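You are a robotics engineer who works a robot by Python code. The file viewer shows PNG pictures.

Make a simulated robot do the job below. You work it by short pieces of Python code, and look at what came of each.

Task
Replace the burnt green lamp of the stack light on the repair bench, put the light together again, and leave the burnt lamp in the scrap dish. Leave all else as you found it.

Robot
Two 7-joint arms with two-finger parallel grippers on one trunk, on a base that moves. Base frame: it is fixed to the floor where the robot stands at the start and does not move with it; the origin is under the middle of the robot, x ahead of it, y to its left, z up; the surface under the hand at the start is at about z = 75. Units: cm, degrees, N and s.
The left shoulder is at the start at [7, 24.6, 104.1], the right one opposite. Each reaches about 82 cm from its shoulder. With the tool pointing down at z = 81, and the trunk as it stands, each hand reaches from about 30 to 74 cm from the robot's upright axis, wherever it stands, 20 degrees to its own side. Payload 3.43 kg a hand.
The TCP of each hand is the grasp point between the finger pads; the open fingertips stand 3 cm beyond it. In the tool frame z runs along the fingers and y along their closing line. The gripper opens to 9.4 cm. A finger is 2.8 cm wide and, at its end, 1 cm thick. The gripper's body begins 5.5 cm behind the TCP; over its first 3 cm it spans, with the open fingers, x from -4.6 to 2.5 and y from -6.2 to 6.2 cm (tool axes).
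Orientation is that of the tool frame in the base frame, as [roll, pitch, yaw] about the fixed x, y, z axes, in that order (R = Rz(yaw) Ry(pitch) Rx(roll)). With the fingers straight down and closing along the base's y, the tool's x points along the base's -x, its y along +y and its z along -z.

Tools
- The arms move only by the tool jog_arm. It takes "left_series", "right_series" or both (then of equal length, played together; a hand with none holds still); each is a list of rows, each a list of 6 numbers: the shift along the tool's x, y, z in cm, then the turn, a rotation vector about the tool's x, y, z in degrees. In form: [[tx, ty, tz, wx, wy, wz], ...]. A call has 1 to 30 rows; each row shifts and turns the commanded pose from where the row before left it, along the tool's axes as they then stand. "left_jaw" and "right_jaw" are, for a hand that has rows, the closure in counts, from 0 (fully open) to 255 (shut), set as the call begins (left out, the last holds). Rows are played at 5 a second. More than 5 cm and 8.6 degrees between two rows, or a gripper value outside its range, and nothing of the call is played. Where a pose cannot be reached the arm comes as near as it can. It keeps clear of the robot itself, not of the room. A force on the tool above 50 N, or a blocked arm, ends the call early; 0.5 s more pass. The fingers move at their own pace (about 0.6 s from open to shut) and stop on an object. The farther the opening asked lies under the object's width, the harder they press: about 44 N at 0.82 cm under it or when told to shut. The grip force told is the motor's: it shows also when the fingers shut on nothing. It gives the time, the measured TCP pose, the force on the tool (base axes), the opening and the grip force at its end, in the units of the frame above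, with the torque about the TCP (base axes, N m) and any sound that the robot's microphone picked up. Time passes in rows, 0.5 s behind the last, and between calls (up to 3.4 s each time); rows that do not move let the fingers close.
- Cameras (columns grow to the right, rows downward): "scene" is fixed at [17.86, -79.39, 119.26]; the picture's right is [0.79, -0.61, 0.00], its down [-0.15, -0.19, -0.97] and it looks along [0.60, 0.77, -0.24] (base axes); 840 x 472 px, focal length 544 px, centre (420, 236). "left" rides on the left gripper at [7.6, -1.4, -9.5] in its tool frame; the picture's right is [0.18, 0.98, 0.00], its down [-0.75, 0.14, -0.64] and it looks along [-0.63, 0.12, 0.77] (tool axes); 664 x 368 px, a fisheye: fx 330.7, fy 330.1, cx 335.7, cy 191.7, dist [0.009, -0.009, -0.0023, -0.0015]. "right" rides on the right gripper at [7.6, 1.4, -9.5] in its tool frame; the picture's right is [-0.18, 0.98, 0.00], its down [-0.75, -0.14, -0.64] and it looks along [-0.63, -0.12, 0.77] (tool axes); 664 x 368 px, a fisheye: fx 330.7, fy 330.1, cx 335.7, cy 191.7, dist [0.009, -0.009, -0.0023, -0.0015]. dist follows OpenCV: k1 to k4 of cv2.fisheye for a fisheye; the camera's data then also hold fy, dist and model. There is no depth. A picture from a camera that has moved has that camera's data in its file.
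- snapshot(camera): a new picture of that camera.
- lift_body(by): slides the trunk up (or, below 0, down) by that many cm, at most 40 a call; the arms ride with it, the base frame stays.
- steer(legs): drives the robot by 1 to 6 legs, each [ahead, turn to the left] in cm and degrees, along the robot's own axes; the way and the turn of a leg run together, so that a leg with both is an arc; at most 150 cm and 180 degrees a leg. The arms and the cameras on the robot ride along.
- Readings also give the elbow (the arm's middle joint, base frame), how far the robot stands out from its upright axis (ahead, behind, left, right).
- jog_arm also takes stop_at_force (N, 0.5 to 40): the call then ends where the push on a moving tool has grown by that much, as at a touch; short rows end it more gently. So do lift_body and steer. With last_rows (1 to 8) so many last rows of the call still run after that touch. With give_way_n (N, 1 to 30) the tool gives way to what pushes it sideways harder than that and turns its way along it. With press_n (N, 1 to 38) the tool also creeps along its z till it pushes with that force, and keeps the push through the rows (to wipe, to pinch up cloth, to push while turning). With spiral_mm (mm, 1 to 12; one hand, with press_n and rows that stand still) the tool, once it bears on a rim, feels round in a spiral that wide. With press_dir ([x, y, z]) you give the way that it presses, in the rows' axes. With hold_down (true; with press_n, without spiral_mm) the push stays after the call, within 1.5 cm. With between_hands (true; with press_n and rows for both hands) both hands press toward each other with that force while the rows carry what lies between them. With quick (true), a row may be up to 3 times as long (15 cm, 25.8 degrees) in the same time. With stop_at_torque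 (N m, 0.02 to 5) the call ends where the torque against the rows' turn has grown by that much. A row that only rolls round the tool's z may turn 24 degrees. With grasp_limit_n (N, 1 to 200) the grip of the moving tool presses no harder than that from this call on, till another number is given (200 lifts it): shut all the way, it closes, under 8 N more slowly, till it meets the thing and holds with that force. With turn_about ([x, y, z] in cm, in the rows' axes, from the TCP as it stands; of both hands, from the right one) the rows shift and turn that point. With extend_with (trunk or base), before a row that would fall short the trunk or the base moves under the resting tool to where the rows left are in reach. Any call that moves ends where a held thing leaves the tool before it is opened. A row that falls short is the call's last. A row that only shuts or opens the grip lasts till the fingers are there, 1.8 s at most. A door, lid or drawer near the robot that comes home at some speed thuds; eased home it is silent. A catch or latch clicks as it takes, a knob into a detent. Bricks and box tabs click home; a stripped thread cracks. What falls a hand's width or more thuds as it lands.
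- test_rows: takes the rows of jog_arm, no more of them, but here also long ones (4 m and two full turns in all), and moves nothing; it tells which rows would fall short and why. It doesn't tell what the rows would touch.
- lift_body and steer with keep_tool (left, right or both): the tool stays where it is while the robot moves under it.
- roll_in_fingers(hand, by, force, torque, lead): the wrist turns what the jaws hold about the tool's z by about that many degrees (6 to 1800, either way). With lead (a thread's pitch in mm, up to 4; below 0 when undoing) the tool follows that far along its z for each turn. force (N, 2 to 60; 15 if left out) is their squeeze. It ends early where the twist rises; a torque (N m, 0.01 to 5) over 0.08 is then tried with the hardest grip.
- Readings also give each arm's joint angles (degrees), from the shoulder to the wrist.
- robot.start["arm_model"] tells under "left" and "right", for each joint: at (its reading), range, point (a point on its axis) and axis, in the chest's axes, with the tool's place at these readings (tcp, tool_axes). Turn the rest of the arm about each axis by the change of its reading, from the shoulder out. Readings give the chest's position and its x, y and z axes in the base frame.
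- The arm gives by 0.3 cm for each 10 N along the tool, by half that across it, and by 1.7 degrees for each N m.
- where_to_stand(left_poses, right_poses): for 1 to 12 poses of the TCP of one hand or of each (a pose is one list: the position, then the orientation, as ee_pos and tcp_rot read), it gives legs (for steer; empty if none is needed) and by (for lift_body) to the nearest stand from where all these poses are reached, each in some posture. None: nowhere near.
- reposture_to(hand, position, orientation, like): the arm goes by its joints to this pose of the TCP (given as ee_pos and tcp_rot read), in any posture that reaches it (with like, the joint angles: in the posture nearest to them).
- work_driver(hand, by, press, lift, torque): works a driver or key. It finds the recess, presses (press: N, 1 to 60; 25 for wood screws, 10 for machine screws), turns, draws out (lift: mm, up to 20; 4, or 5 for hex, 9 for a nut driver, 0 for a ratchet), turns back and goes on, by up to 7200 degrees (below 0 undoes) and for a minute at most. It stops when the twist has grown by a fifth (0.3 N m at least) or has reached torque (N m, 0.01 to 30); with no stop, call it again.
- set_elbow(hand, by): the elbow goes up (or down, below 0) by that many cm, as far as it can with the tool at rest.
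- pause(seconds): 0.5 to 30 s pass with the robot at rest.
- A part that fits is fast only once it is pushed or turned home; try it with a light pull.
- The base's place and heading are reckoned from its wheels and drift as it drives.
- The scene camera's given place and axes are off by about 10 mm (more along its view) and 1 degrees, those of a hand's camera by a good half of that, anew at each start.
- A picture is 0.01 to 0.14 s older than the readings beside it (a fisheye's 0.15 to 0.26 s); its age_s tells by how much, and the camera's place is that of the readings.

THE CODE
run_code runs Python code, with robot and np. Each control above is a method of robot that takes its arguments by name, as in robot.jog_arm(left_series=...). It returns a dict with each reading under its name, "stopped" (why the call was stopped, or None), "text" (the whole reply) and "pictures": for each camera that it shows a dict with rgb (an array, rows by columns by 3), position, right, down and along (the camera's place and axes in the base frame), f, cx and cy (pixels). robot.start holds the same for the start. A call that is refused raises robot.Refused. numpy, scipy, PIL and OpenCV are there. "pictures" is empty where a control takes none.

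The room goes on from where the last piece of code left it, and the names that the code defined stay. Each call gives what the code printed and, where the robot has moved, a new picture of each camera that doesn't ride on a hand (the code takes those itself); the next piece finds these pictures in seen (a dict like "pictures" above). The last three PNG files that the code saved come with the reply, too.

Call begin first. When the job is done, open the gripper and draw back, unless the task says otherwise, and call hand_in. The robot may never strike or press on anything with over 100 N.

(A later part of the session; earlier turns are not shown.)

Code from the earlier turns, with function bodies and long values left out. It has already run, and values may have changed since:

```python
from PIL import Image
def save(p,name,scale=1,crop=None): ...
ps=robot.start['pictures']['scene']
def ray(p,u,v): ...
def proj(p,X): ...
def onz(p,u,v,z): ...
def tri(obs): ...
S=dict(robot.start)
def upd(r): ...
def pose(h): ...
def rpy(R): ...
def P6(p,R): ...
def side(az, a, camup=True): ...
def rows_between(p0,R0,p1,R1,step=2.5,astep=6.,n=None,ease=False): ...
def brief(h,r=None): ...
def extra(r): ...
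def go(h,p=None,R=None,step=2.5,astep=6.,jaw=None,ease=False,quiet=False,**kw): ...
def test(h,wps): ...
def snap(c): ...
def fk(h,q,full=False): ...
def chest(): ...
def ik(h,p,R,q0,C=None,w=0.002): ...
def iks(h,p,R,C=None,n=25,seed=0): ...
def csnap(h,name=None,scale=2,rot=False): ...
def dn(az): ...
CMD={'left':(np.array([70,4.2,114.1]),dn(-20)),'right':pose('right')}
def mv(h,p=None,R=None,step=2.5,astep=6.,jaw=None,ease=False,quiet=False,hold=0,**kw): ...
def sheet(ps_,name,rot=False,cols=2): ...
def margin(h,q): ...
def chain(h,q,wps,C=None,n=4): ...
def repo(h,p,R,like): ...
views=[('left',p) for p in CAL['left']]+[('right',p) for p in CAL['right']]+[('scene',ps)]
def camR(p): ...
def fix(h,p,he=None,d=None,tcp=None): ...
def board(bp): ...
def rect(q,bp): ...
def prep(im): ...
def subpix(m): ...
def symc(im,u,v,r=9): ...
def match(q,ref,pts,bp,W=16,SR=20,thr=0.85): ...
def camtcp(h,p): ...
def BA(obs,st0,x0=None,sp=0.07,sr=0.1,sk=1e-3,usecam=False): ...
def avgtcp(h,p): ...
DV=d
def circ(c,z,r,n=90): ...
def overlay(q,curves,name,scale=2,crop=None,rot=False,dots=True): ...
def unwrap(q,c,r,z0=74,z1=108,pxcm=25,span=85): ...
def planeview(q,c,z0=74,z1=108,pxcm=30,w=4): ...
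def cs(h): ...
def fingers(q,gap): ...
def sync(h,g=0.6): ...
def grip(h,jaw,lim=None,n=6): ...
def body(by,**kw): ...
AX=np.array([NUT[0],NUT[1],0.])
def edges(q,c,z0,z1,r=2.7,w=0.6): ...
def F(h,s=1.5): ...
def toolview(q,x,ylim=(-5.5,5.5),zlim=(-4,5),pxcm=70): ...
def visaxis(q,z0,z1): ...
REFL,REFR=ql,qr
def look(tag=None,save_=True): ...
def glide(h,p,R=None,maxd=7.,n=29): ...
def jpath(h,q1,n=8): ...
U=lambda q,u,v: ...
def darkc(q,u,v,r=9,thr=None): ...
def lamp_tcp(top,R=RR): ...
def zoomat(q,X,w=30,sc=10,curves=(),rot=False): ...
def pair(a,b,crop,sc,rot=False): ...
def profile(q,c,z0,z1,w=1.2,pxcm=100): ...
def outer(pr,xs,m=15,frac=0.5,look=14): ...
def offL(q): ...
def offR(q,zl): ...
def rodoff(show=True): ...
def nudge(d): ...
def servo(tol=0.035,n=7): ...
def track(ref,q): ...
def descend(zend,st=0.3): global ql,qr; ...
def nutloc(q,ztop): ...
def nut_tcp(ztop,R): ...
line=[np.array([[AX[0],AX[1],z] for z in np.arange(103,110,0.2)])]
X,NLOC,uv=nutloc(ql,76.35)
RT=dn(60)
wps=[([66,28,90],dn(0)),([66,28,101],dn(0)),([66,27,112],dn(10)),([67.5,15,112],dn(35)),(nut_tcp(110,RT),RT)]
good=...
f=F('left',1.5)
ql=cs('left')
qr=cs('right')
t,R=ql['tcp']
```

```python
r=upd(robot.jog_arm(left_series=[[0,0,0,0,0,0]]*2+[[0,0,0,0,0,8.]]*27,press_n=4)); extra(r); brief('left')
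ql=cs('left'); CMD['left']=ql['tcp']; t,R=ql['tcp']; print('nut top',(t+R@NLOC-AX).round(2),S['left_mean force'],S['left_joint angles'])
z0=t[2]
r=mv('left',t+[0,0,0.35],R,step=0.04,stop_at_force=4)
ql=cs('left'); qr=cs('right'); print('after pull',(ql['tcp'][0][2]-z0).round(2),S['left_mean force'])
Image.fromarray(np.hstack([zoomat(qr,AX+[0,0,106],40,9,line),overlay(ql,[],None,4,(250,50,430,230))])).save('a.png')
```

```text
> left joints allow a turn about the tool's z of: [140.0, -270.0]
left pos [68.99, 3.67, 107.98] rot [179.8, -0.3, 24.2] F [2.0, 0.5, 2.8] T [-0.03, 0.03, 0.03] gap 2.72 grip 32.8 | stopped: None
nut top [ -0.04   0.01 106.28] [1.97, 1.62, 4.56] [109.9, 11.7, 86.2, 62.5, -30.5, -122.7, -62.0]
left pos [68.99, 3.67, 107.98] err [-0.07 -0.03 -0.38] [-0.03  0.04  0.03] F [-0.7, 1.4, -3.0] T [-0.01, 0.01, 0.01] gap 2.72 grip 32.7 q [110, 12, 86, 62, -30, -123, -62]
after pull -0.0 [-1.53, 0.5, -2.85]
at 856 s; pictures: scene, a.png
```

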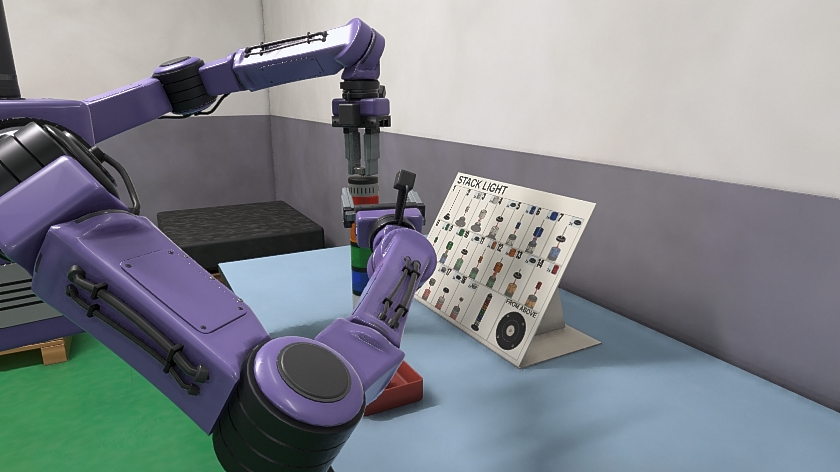

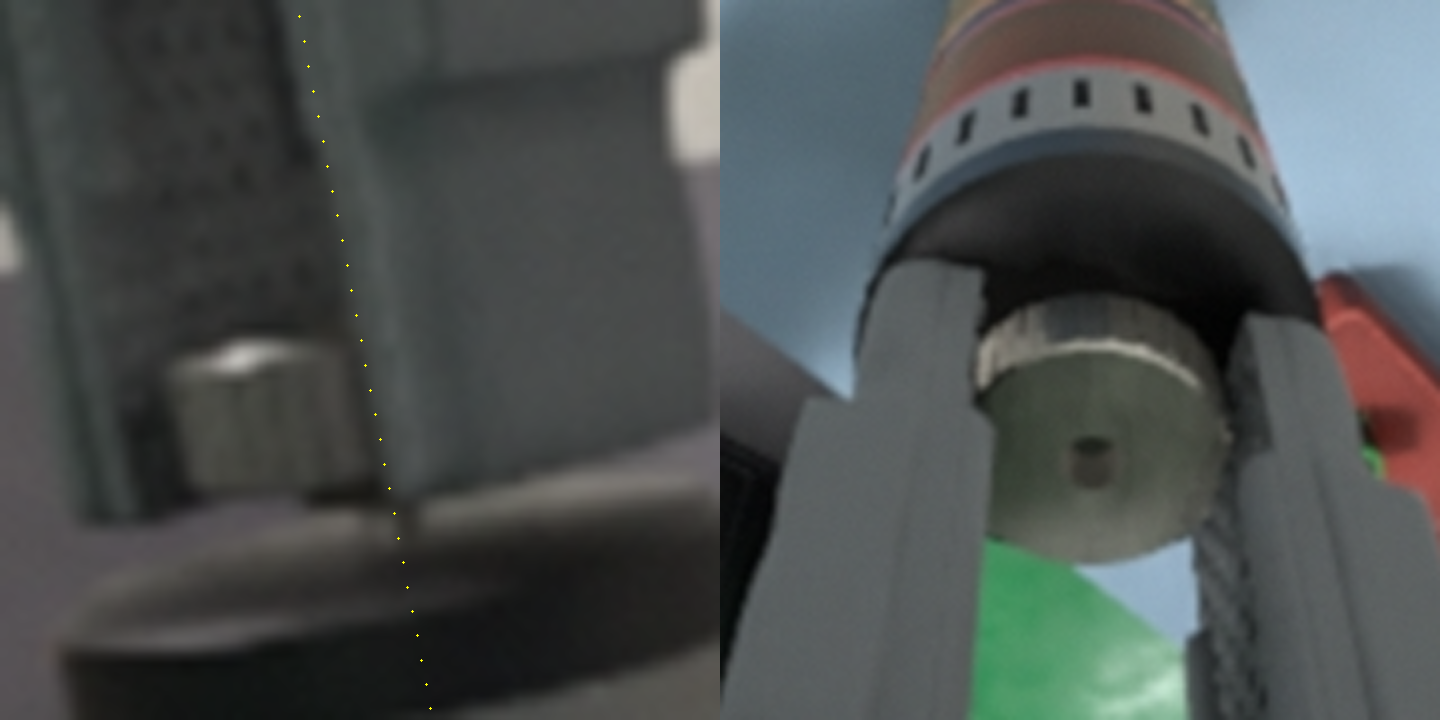

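```python
p,R=CMD['left']; mv('left',p-[0,0,0.15],R,step=0.08,quiet=True)
grip('left',135,None,6); sync('left',0.8)
for az in (-90,-30,30): r=mv('left',AX+[0,0,108.2],dn(az),stop_at_force=5,quiet=(az!=30))
sync('left',0.6); mv('left',AX+[0,0,108.2],dn(30),hold=2)
ql=cs('left'); print(ql['tcp'][0]-AX)
if np.linalg.norm((ql['tcp'][0]-AX)[:2])<0.2:
    r=upd(robot.roll_in_fingers(hand='left',by=720,force=20,lead=1.0)); extra(r); brief('left')
ql=cs('left'); qr=cs('right')
Image.fromarray(np.hstack([zoomat(qr,AX+[0,0,106],40,9,[circ(AX,105.85,1.5,30)]),overlay(ql,[],None,4,(250,50,430,230))])).save('a.png')
```

```text
> left joints allow a turn about the tool's z of: [140.0, -270.0]
left pos [68.96, 3.65, 108.01] rot [179.7, -0.3, 24.1] F [-0.4, -0.7, 0.0] T [0.03, 0.0, -0.01] gap 4.41 grip 0.0 | stopped: None
sync left [-0.06 -0.12 -0.15] [ 0.   -0.    0.02]
left pos [69.19, 3.63, 108.15] err [ 0.11  0.   -0.05] [ 0.38  0.34 -0.3 ] F [-0.9, -0.1, 0.8] T [0.0, -0.01, 0.0] gap 4.41 grip 0.0 q [134, -1, 42, 61, 2, -99, 96]
sync left [ 0.1  -0.06 -0.07] [ 0.34  0.37 -0.31]
left pos [68.86, 3.63, 108.26] err [-0.22  0.    0.06] [0.  0.  0.2] F [-0.1, -0.1, 0.7] T [-0.02, -0.02, 0.01] gap 4.41 grip 0.1 q [134, 0, 41, 62, 1, -98, 96]
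[ -0.04216011  -0.01510347 108.2899806 ]
   > fingers rolled: 720.0
   > strokes: 5
left pos [68.97, 3.55, 108.09] rot [180.0, -0.2, 29.9] F [1.0, 0.4, 0.4] T [-0.01, 0.04, -0.02] gap 4.26 grip 0.1 | stopped: None
at 910 s; pictures: scene, a.png
```

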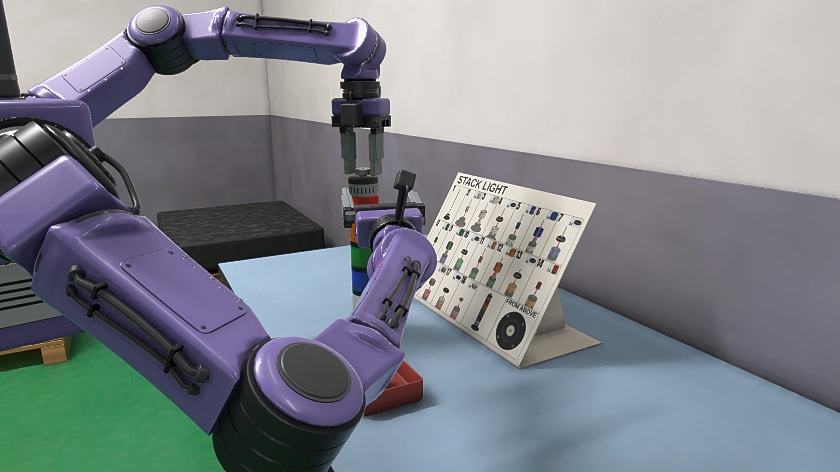

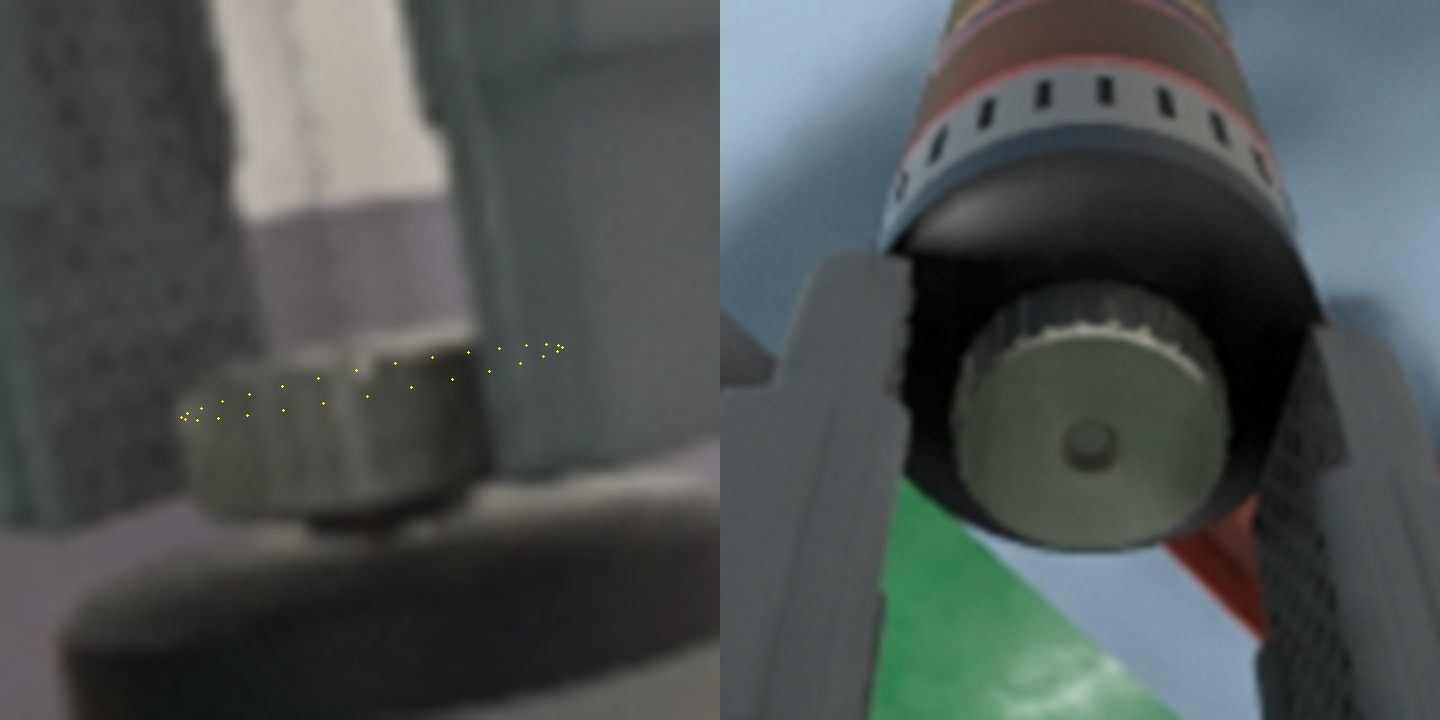

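```python
for k in range(2):
    r=upd(robot.roll_in_fingers(hand='left',by=720 if k==0 else 360,force=20,lead=1.0)); extra(r); brief('left')
    if r['stopped']: break
ql=cs('left'); qr=cs('right'); print(ql['tcp'][0]-AX,S['left_joint angles'])
Image.fromarray(np.hstack([zoomat(qr,AX+[0,0,106],40,9,[circ(AX,105.85,1.5,30)]),overlay(ql,[],None,4,(250,50,430,230))])).save('a.png')
```

```text
> fingers rolled: 720.0
   > strokes: 8
left pos [68.93, 3.72, 107.86] rot [-179.8, -0.2, -31.9] F [-0.5, -0.5, 0.3] T [-0.02, 0.0, 0.0] gap 4.32 grip 0.1 | stopped: None
   > fingers rolled: 28.0
   > strokes: 3
   > stopped: it turns too hard, or the strokes slip, at about 0.58 N m
left pos [69.06, 3.73, 107.7] rot [-179.9, 0.4, -59.7] F [1.0, -0.5, -0.3] T [0.01, 0.0, -0.02] gap 4.32 grip 0.0 | stopped: it turns too hard, or the strokes slip, at about 0.58 N m
[ -0.01984928   0.02515547 107.71009997] [123.5, 7.4, 62.0, 62.0, -16.4, -107.2, -160.0]
at 986 s; pictures: scene, a.png
```

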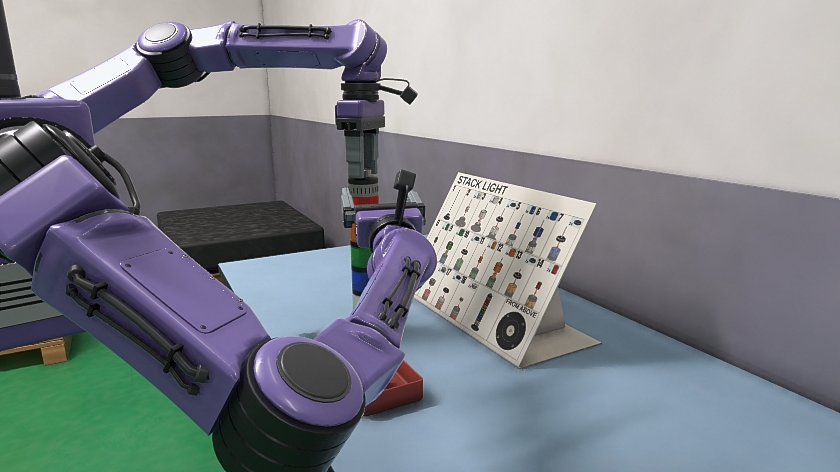

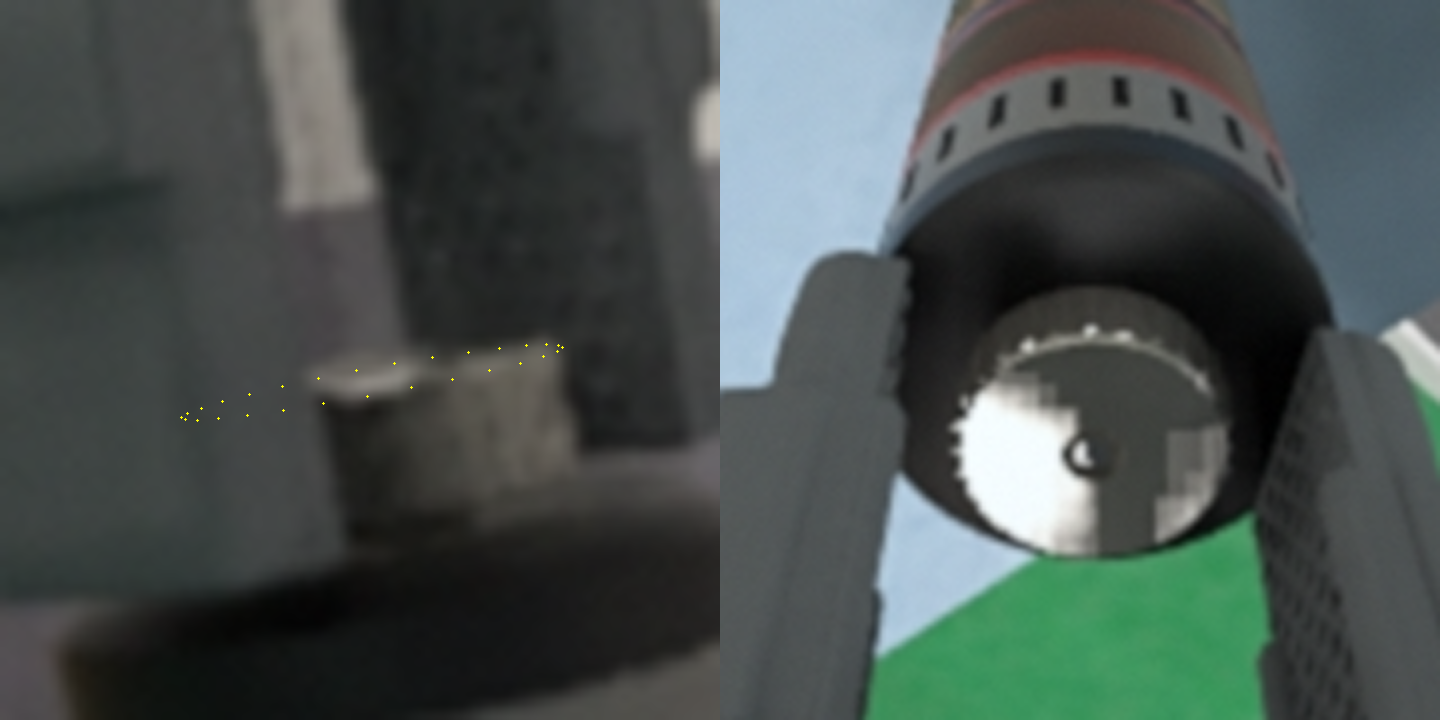

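```python
CMD['left']=ql['tcp']; p,R=CMD['left']
mv('left',p+[0,0,6],R,step=0.7,stop_at_force=5)
for az in (-180,-110,-45): mv('left',p+[0,0,7],dn(az),quiet=True,jaw=0)
mv('left',[70,4.05,112],dn(-20)); ql=cs('left')
mv('left',[70,4.05,116],dn(-20),quiet=True)
mv('left',[62,26,120],dn(0))
qr=cs('right')
old=fix(*views[8],d=DV[8])
Image.fromarray(np.hstack([zoomat(old,AX+[0,0,105],60,5),zoomat(ql,AX+[0,0,105],60,5)])).save('a.png')
mv('right',[64.5,-8.5,97],side(65,-15,True),step=1); qr2=cs('right')
Image.fromarray(np.hstack([planeview(q,AX,82,108,40) for q in (qr,qr2,REFR)])).save('b.png')
```

```text
left pos [69.01, 3.52, 113.86] err [-0.05 -0.13  0.15] [-0.01 -0.05 -0.07] F [0.2, 0.8, 0.3] T [-0.01, 0.01, -0.04] gap 4.32 grip 0.1 q [127, 4, 63, 53, -8, -118, -158]
left pos [69.94, 4.06, 112.11] err [-0.06  0.01  0.11] [-0.07 -0.19 -0.  ] F [0.4, -0.1, -0.4] T [-0.01, 0.02, -0.01] gap 9.38 grip 0.1 q [141, -14, 17, 52, 33, -104, 35]
left pos [61.82, 25.93, 120.2] err [-0.18 -0.07  0.2 ] [-0.1 -0.3 -0.1] F [0.5, -0.7, -0.4] T [0.01, -0.01, 0.0] gap 9.38 grip 0.1 q [167, 5, 3, 80, 28, -105, 35]
right pos [64.48, -8.56, 96.88] err [-0.02 -0.06 -0.12] [-0.21  0.01  0.09] F [-0.8, -0.1, 0.0] T [-0.02, 0.04, -0.01] gap 9.36 grip 0.1 q [29, 51, 132, 107, 8, -32, 66]
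at 1005 s; pictures: scene, a.png, b.png
```

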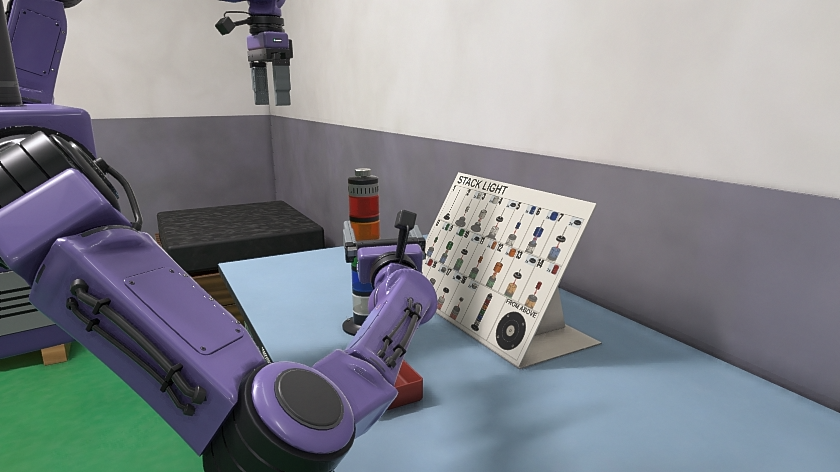

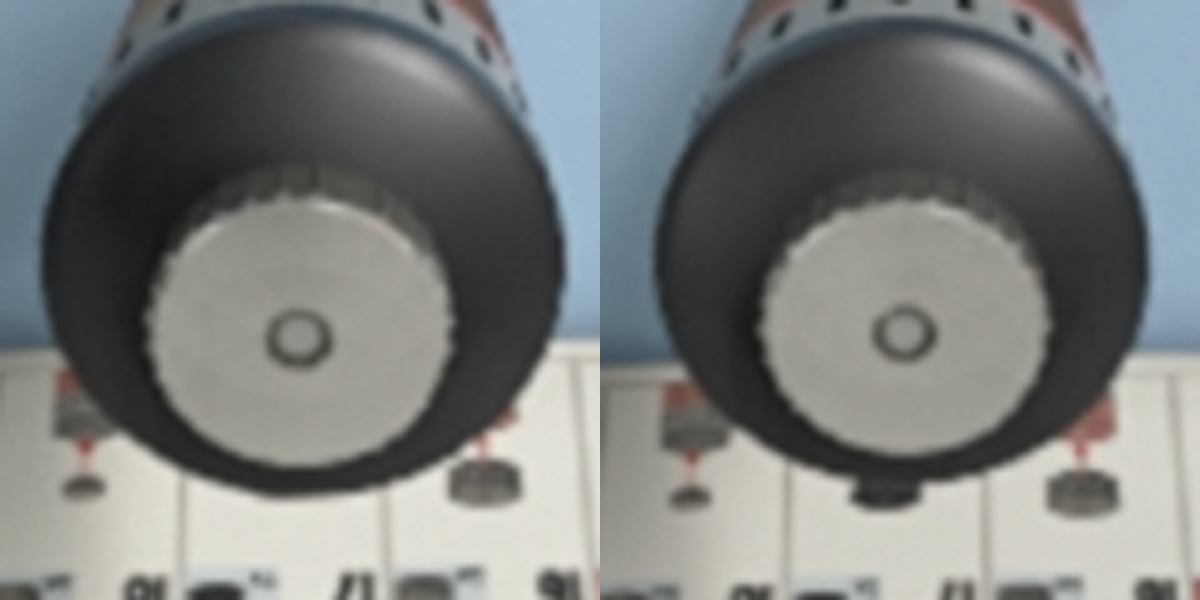

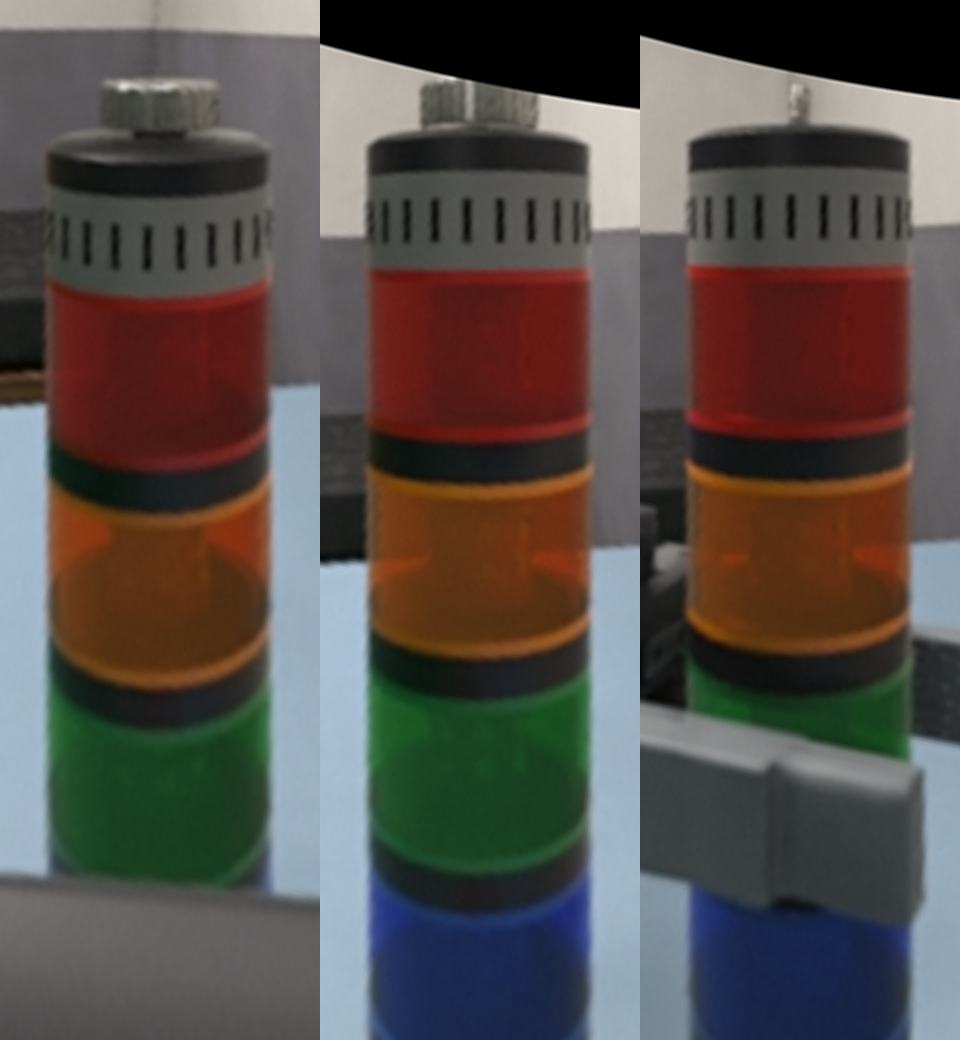

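```python
wps=[([63,-14,108],side(58,-5,True)),([66,-30,118],side(30,10,True)),([68,-34,128],side(15,15,True))]
r=test('right',wps)
if 'every row is in reach' in r['text']:
    for p,R in wps:
        r=mv('right',p,R,step=1.5,astep=3)
        if r['bad']: break
print(S['right_elbow'])
pe=snap('scene')
crop=(320,150,660,430)
Image.fromarray(pair(ps,pe,crop,2)).save('a.png')
Image.fromarray(pair(ps,pe,(325,160,430,420),4)).save('b.png')
```

```text
right hand would fall short: row 2, 3 (row 2: joint 7 at its end (1 is at the shoulder); short by 5.7 cm and 10.0 degrees; another posture of the arm reaches the last pose; with extend_with the robot looks for a place from which the rows are in reach)
[30.59, -45.84, 93.93]
at 1005 s; pictures: scene, a.png, b.png
```

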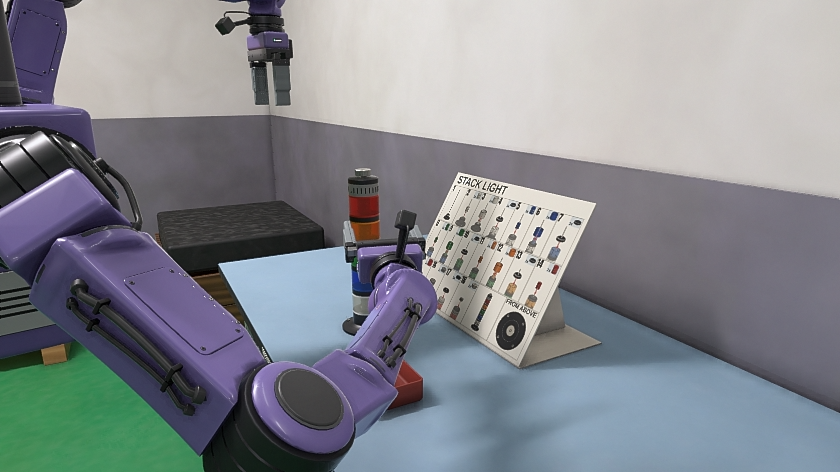

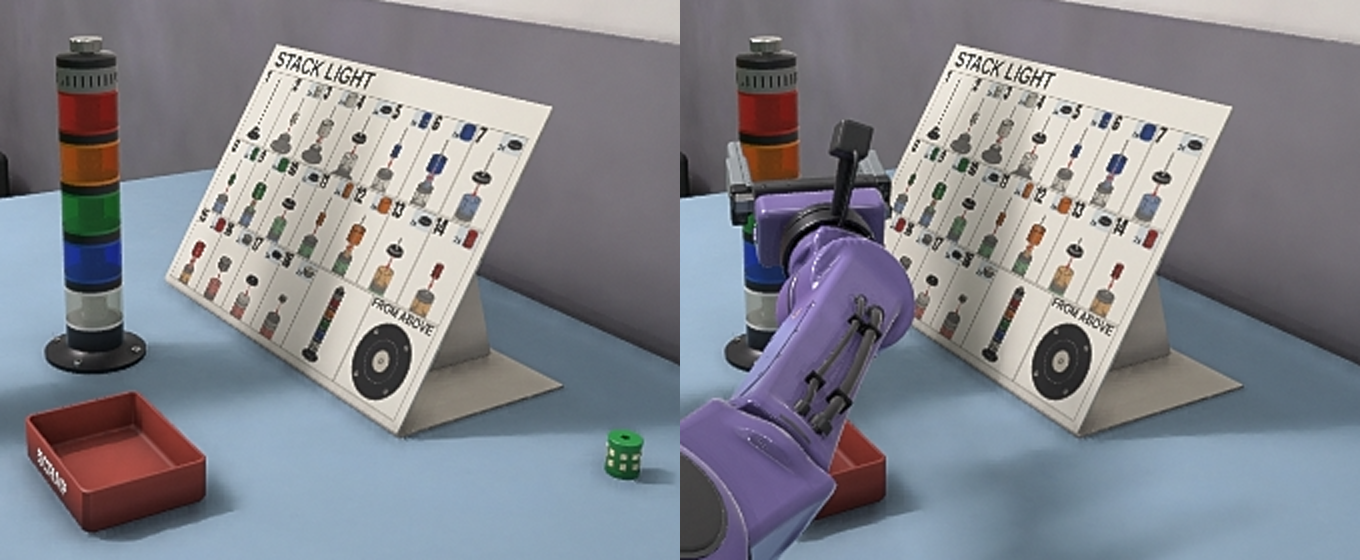

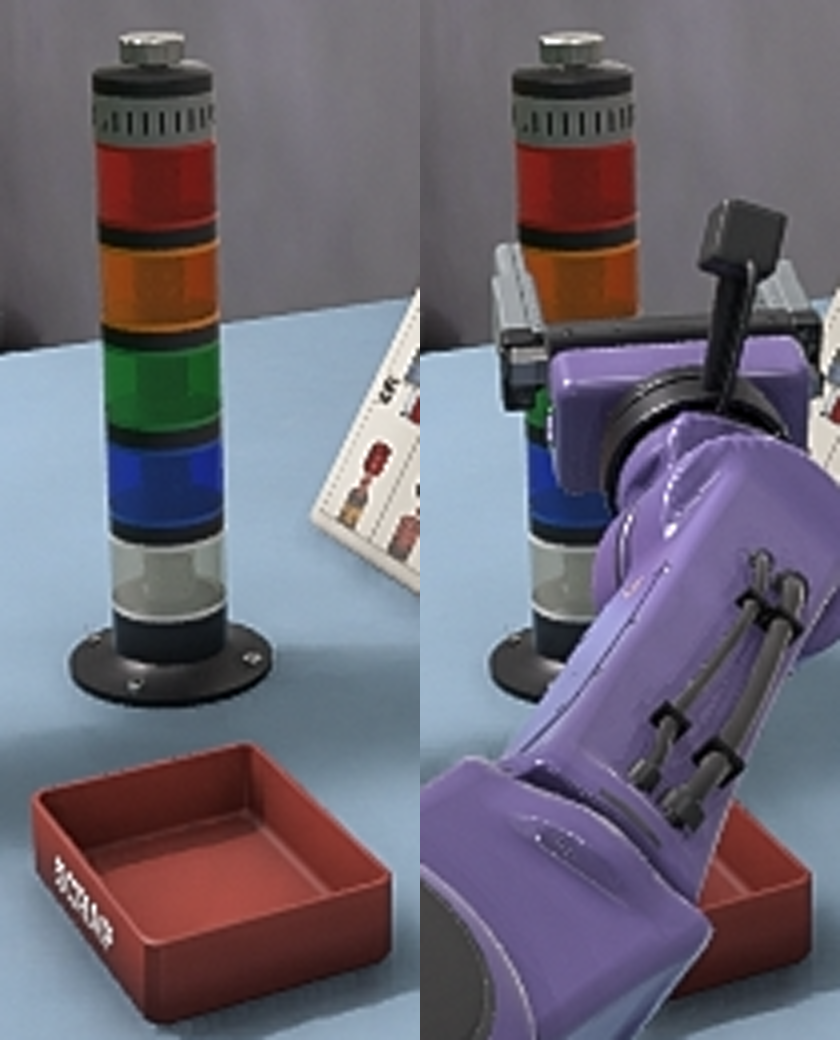

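```python
r=mv('right',*wps[0],step=1.5,astep=3)
body(10)
r=upd(robot.steer(legs=[[-12,0]])); extra(r); brief('right'); brief('left')
for h in CMD: CMD[h]=pose(h)
PF=np.array([58,-32,126.]); RF=side(15,25,True)
q,e=ik('right',PF,RF,np.array([125,70,60,110,55,50,25.])); print(q.round(),e); jpath('right',q)
```

```text
right pos [62.72, -14.16, 108.16] err [-0.28 -0.16  0.16] [-0.17  0.3   0.21] F [0.2, -0.6, 0.7] T [-0.02, 0.04, 0.0] gap 9.36 grip 0.0 q [51, 76, 125, 124, 6, -15, 83]
right pos [50.92, -14.2, 118.19] rot [2.8, -85.0, -124.8] F [0.1, 0.0, 0.4] T [-0.01, -0.03, -0.03] gap 9.36 grip 0.1 | stopped: None
left pos [50.0, 25.83, 130.35] rot [180.0, 0.4, 179.9] F [0.2, 0.6, -0.4] T [0.02, -0.04, -0.01] gap 9.38 grip 0.1 | stopped: None
[133.  80.  67. 115.  65.  52.  15.] 0.00048440944683529976
[ 51. -14. 118.] wrist [ 41. -30. 116.] elbow [ 15. -52. 115.]
[ 54. -16. 120.] wrist [ 42. -30. 119.] elbow [ 16. -52. 117.]
[ 56. -18. 122.] wrist [ 42. -31. 121.] elbow [ 16. -52. 118.]
[ 58. -20. 123.] wrist [ 42. -31. 123.] elbow [ 16. -52. 120.]
[ 59. -23. 124.] wrist [ 43. -32. 125.] elbow [ 16. -52. 121.]
[ 60. -26. 125.] wrist [ 43. -33. 127.] elbow [ 16. -52. 122.]
[ 60. -28. 125.] wrist [ 42. -34. 130.] elbow [ 15. -52. 123.]
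[ 59. -30. 126.] wrist [ 42. -35. 132.] elbow [ 14. -53. 124.]
[ 58. -32. 126.] wrist [ 41. -36. 134.] elbow [ 13. -53. 125.]
at 1011 s; pictures: scene
```

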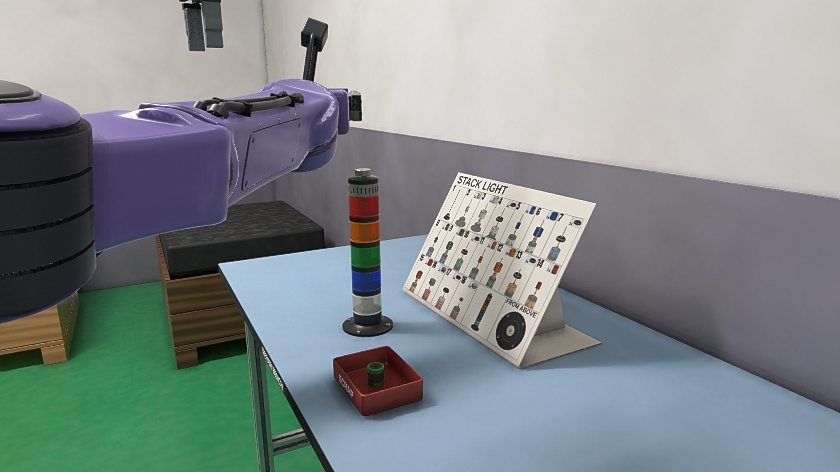

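```python
upd(robot.pause(seconds=2)); pe=snap('scene')
Image.fromarray(pair(ps,pe,(320,150,660,430),2)).save('a.png')
Image.fromarray(pair(ps,pe,(325,160,430,420),4)).save('b.png')
```

```text
at 1013 s; pictures: scene, a.png, b.png
```

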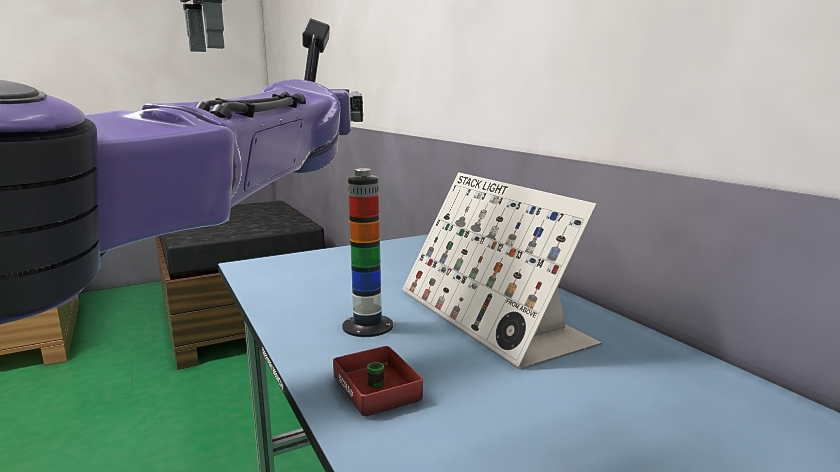

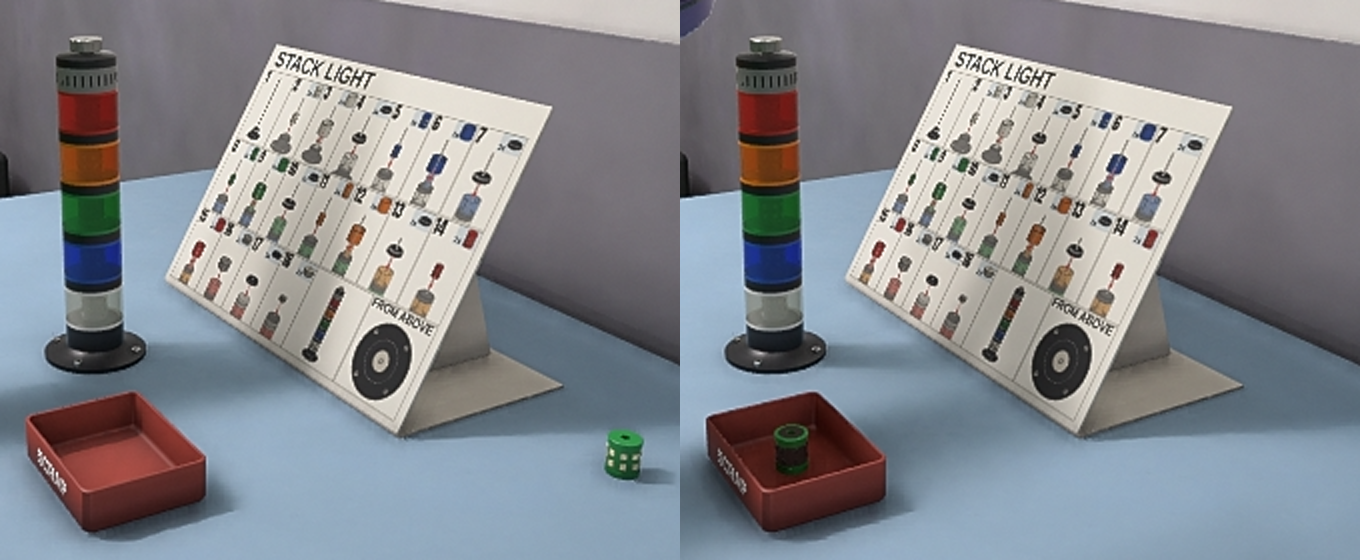

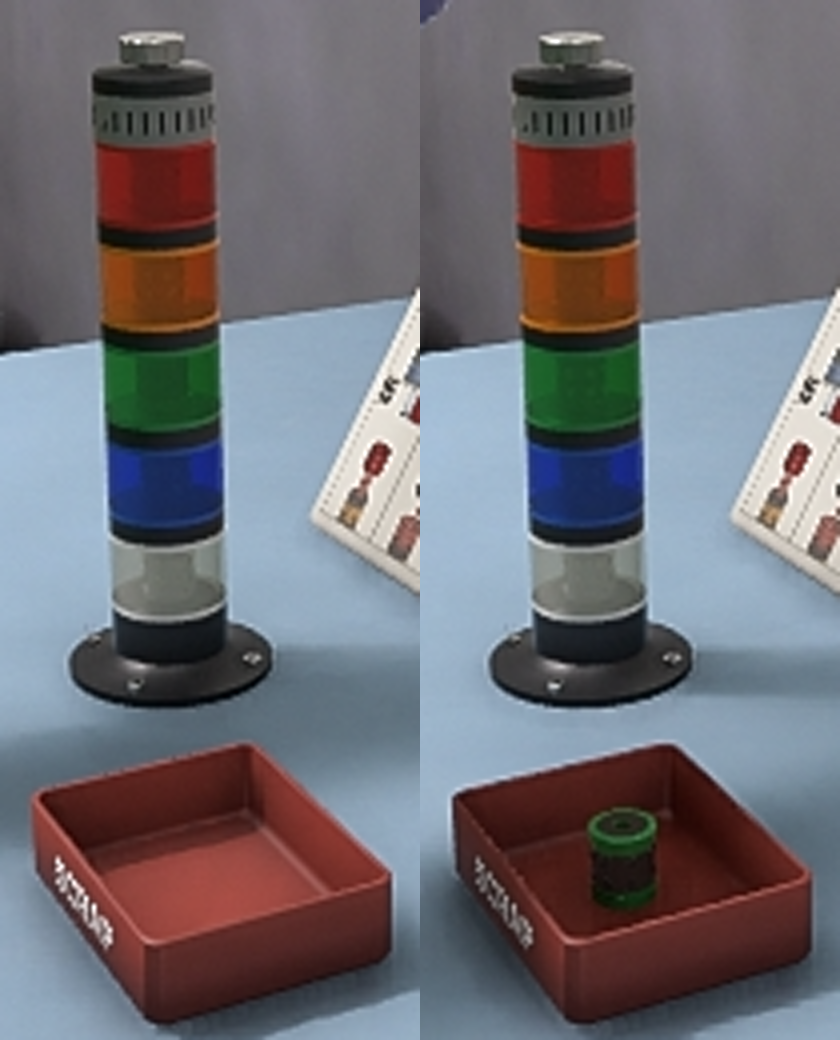

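Request:
hand_in()

```text
Handed in.
```

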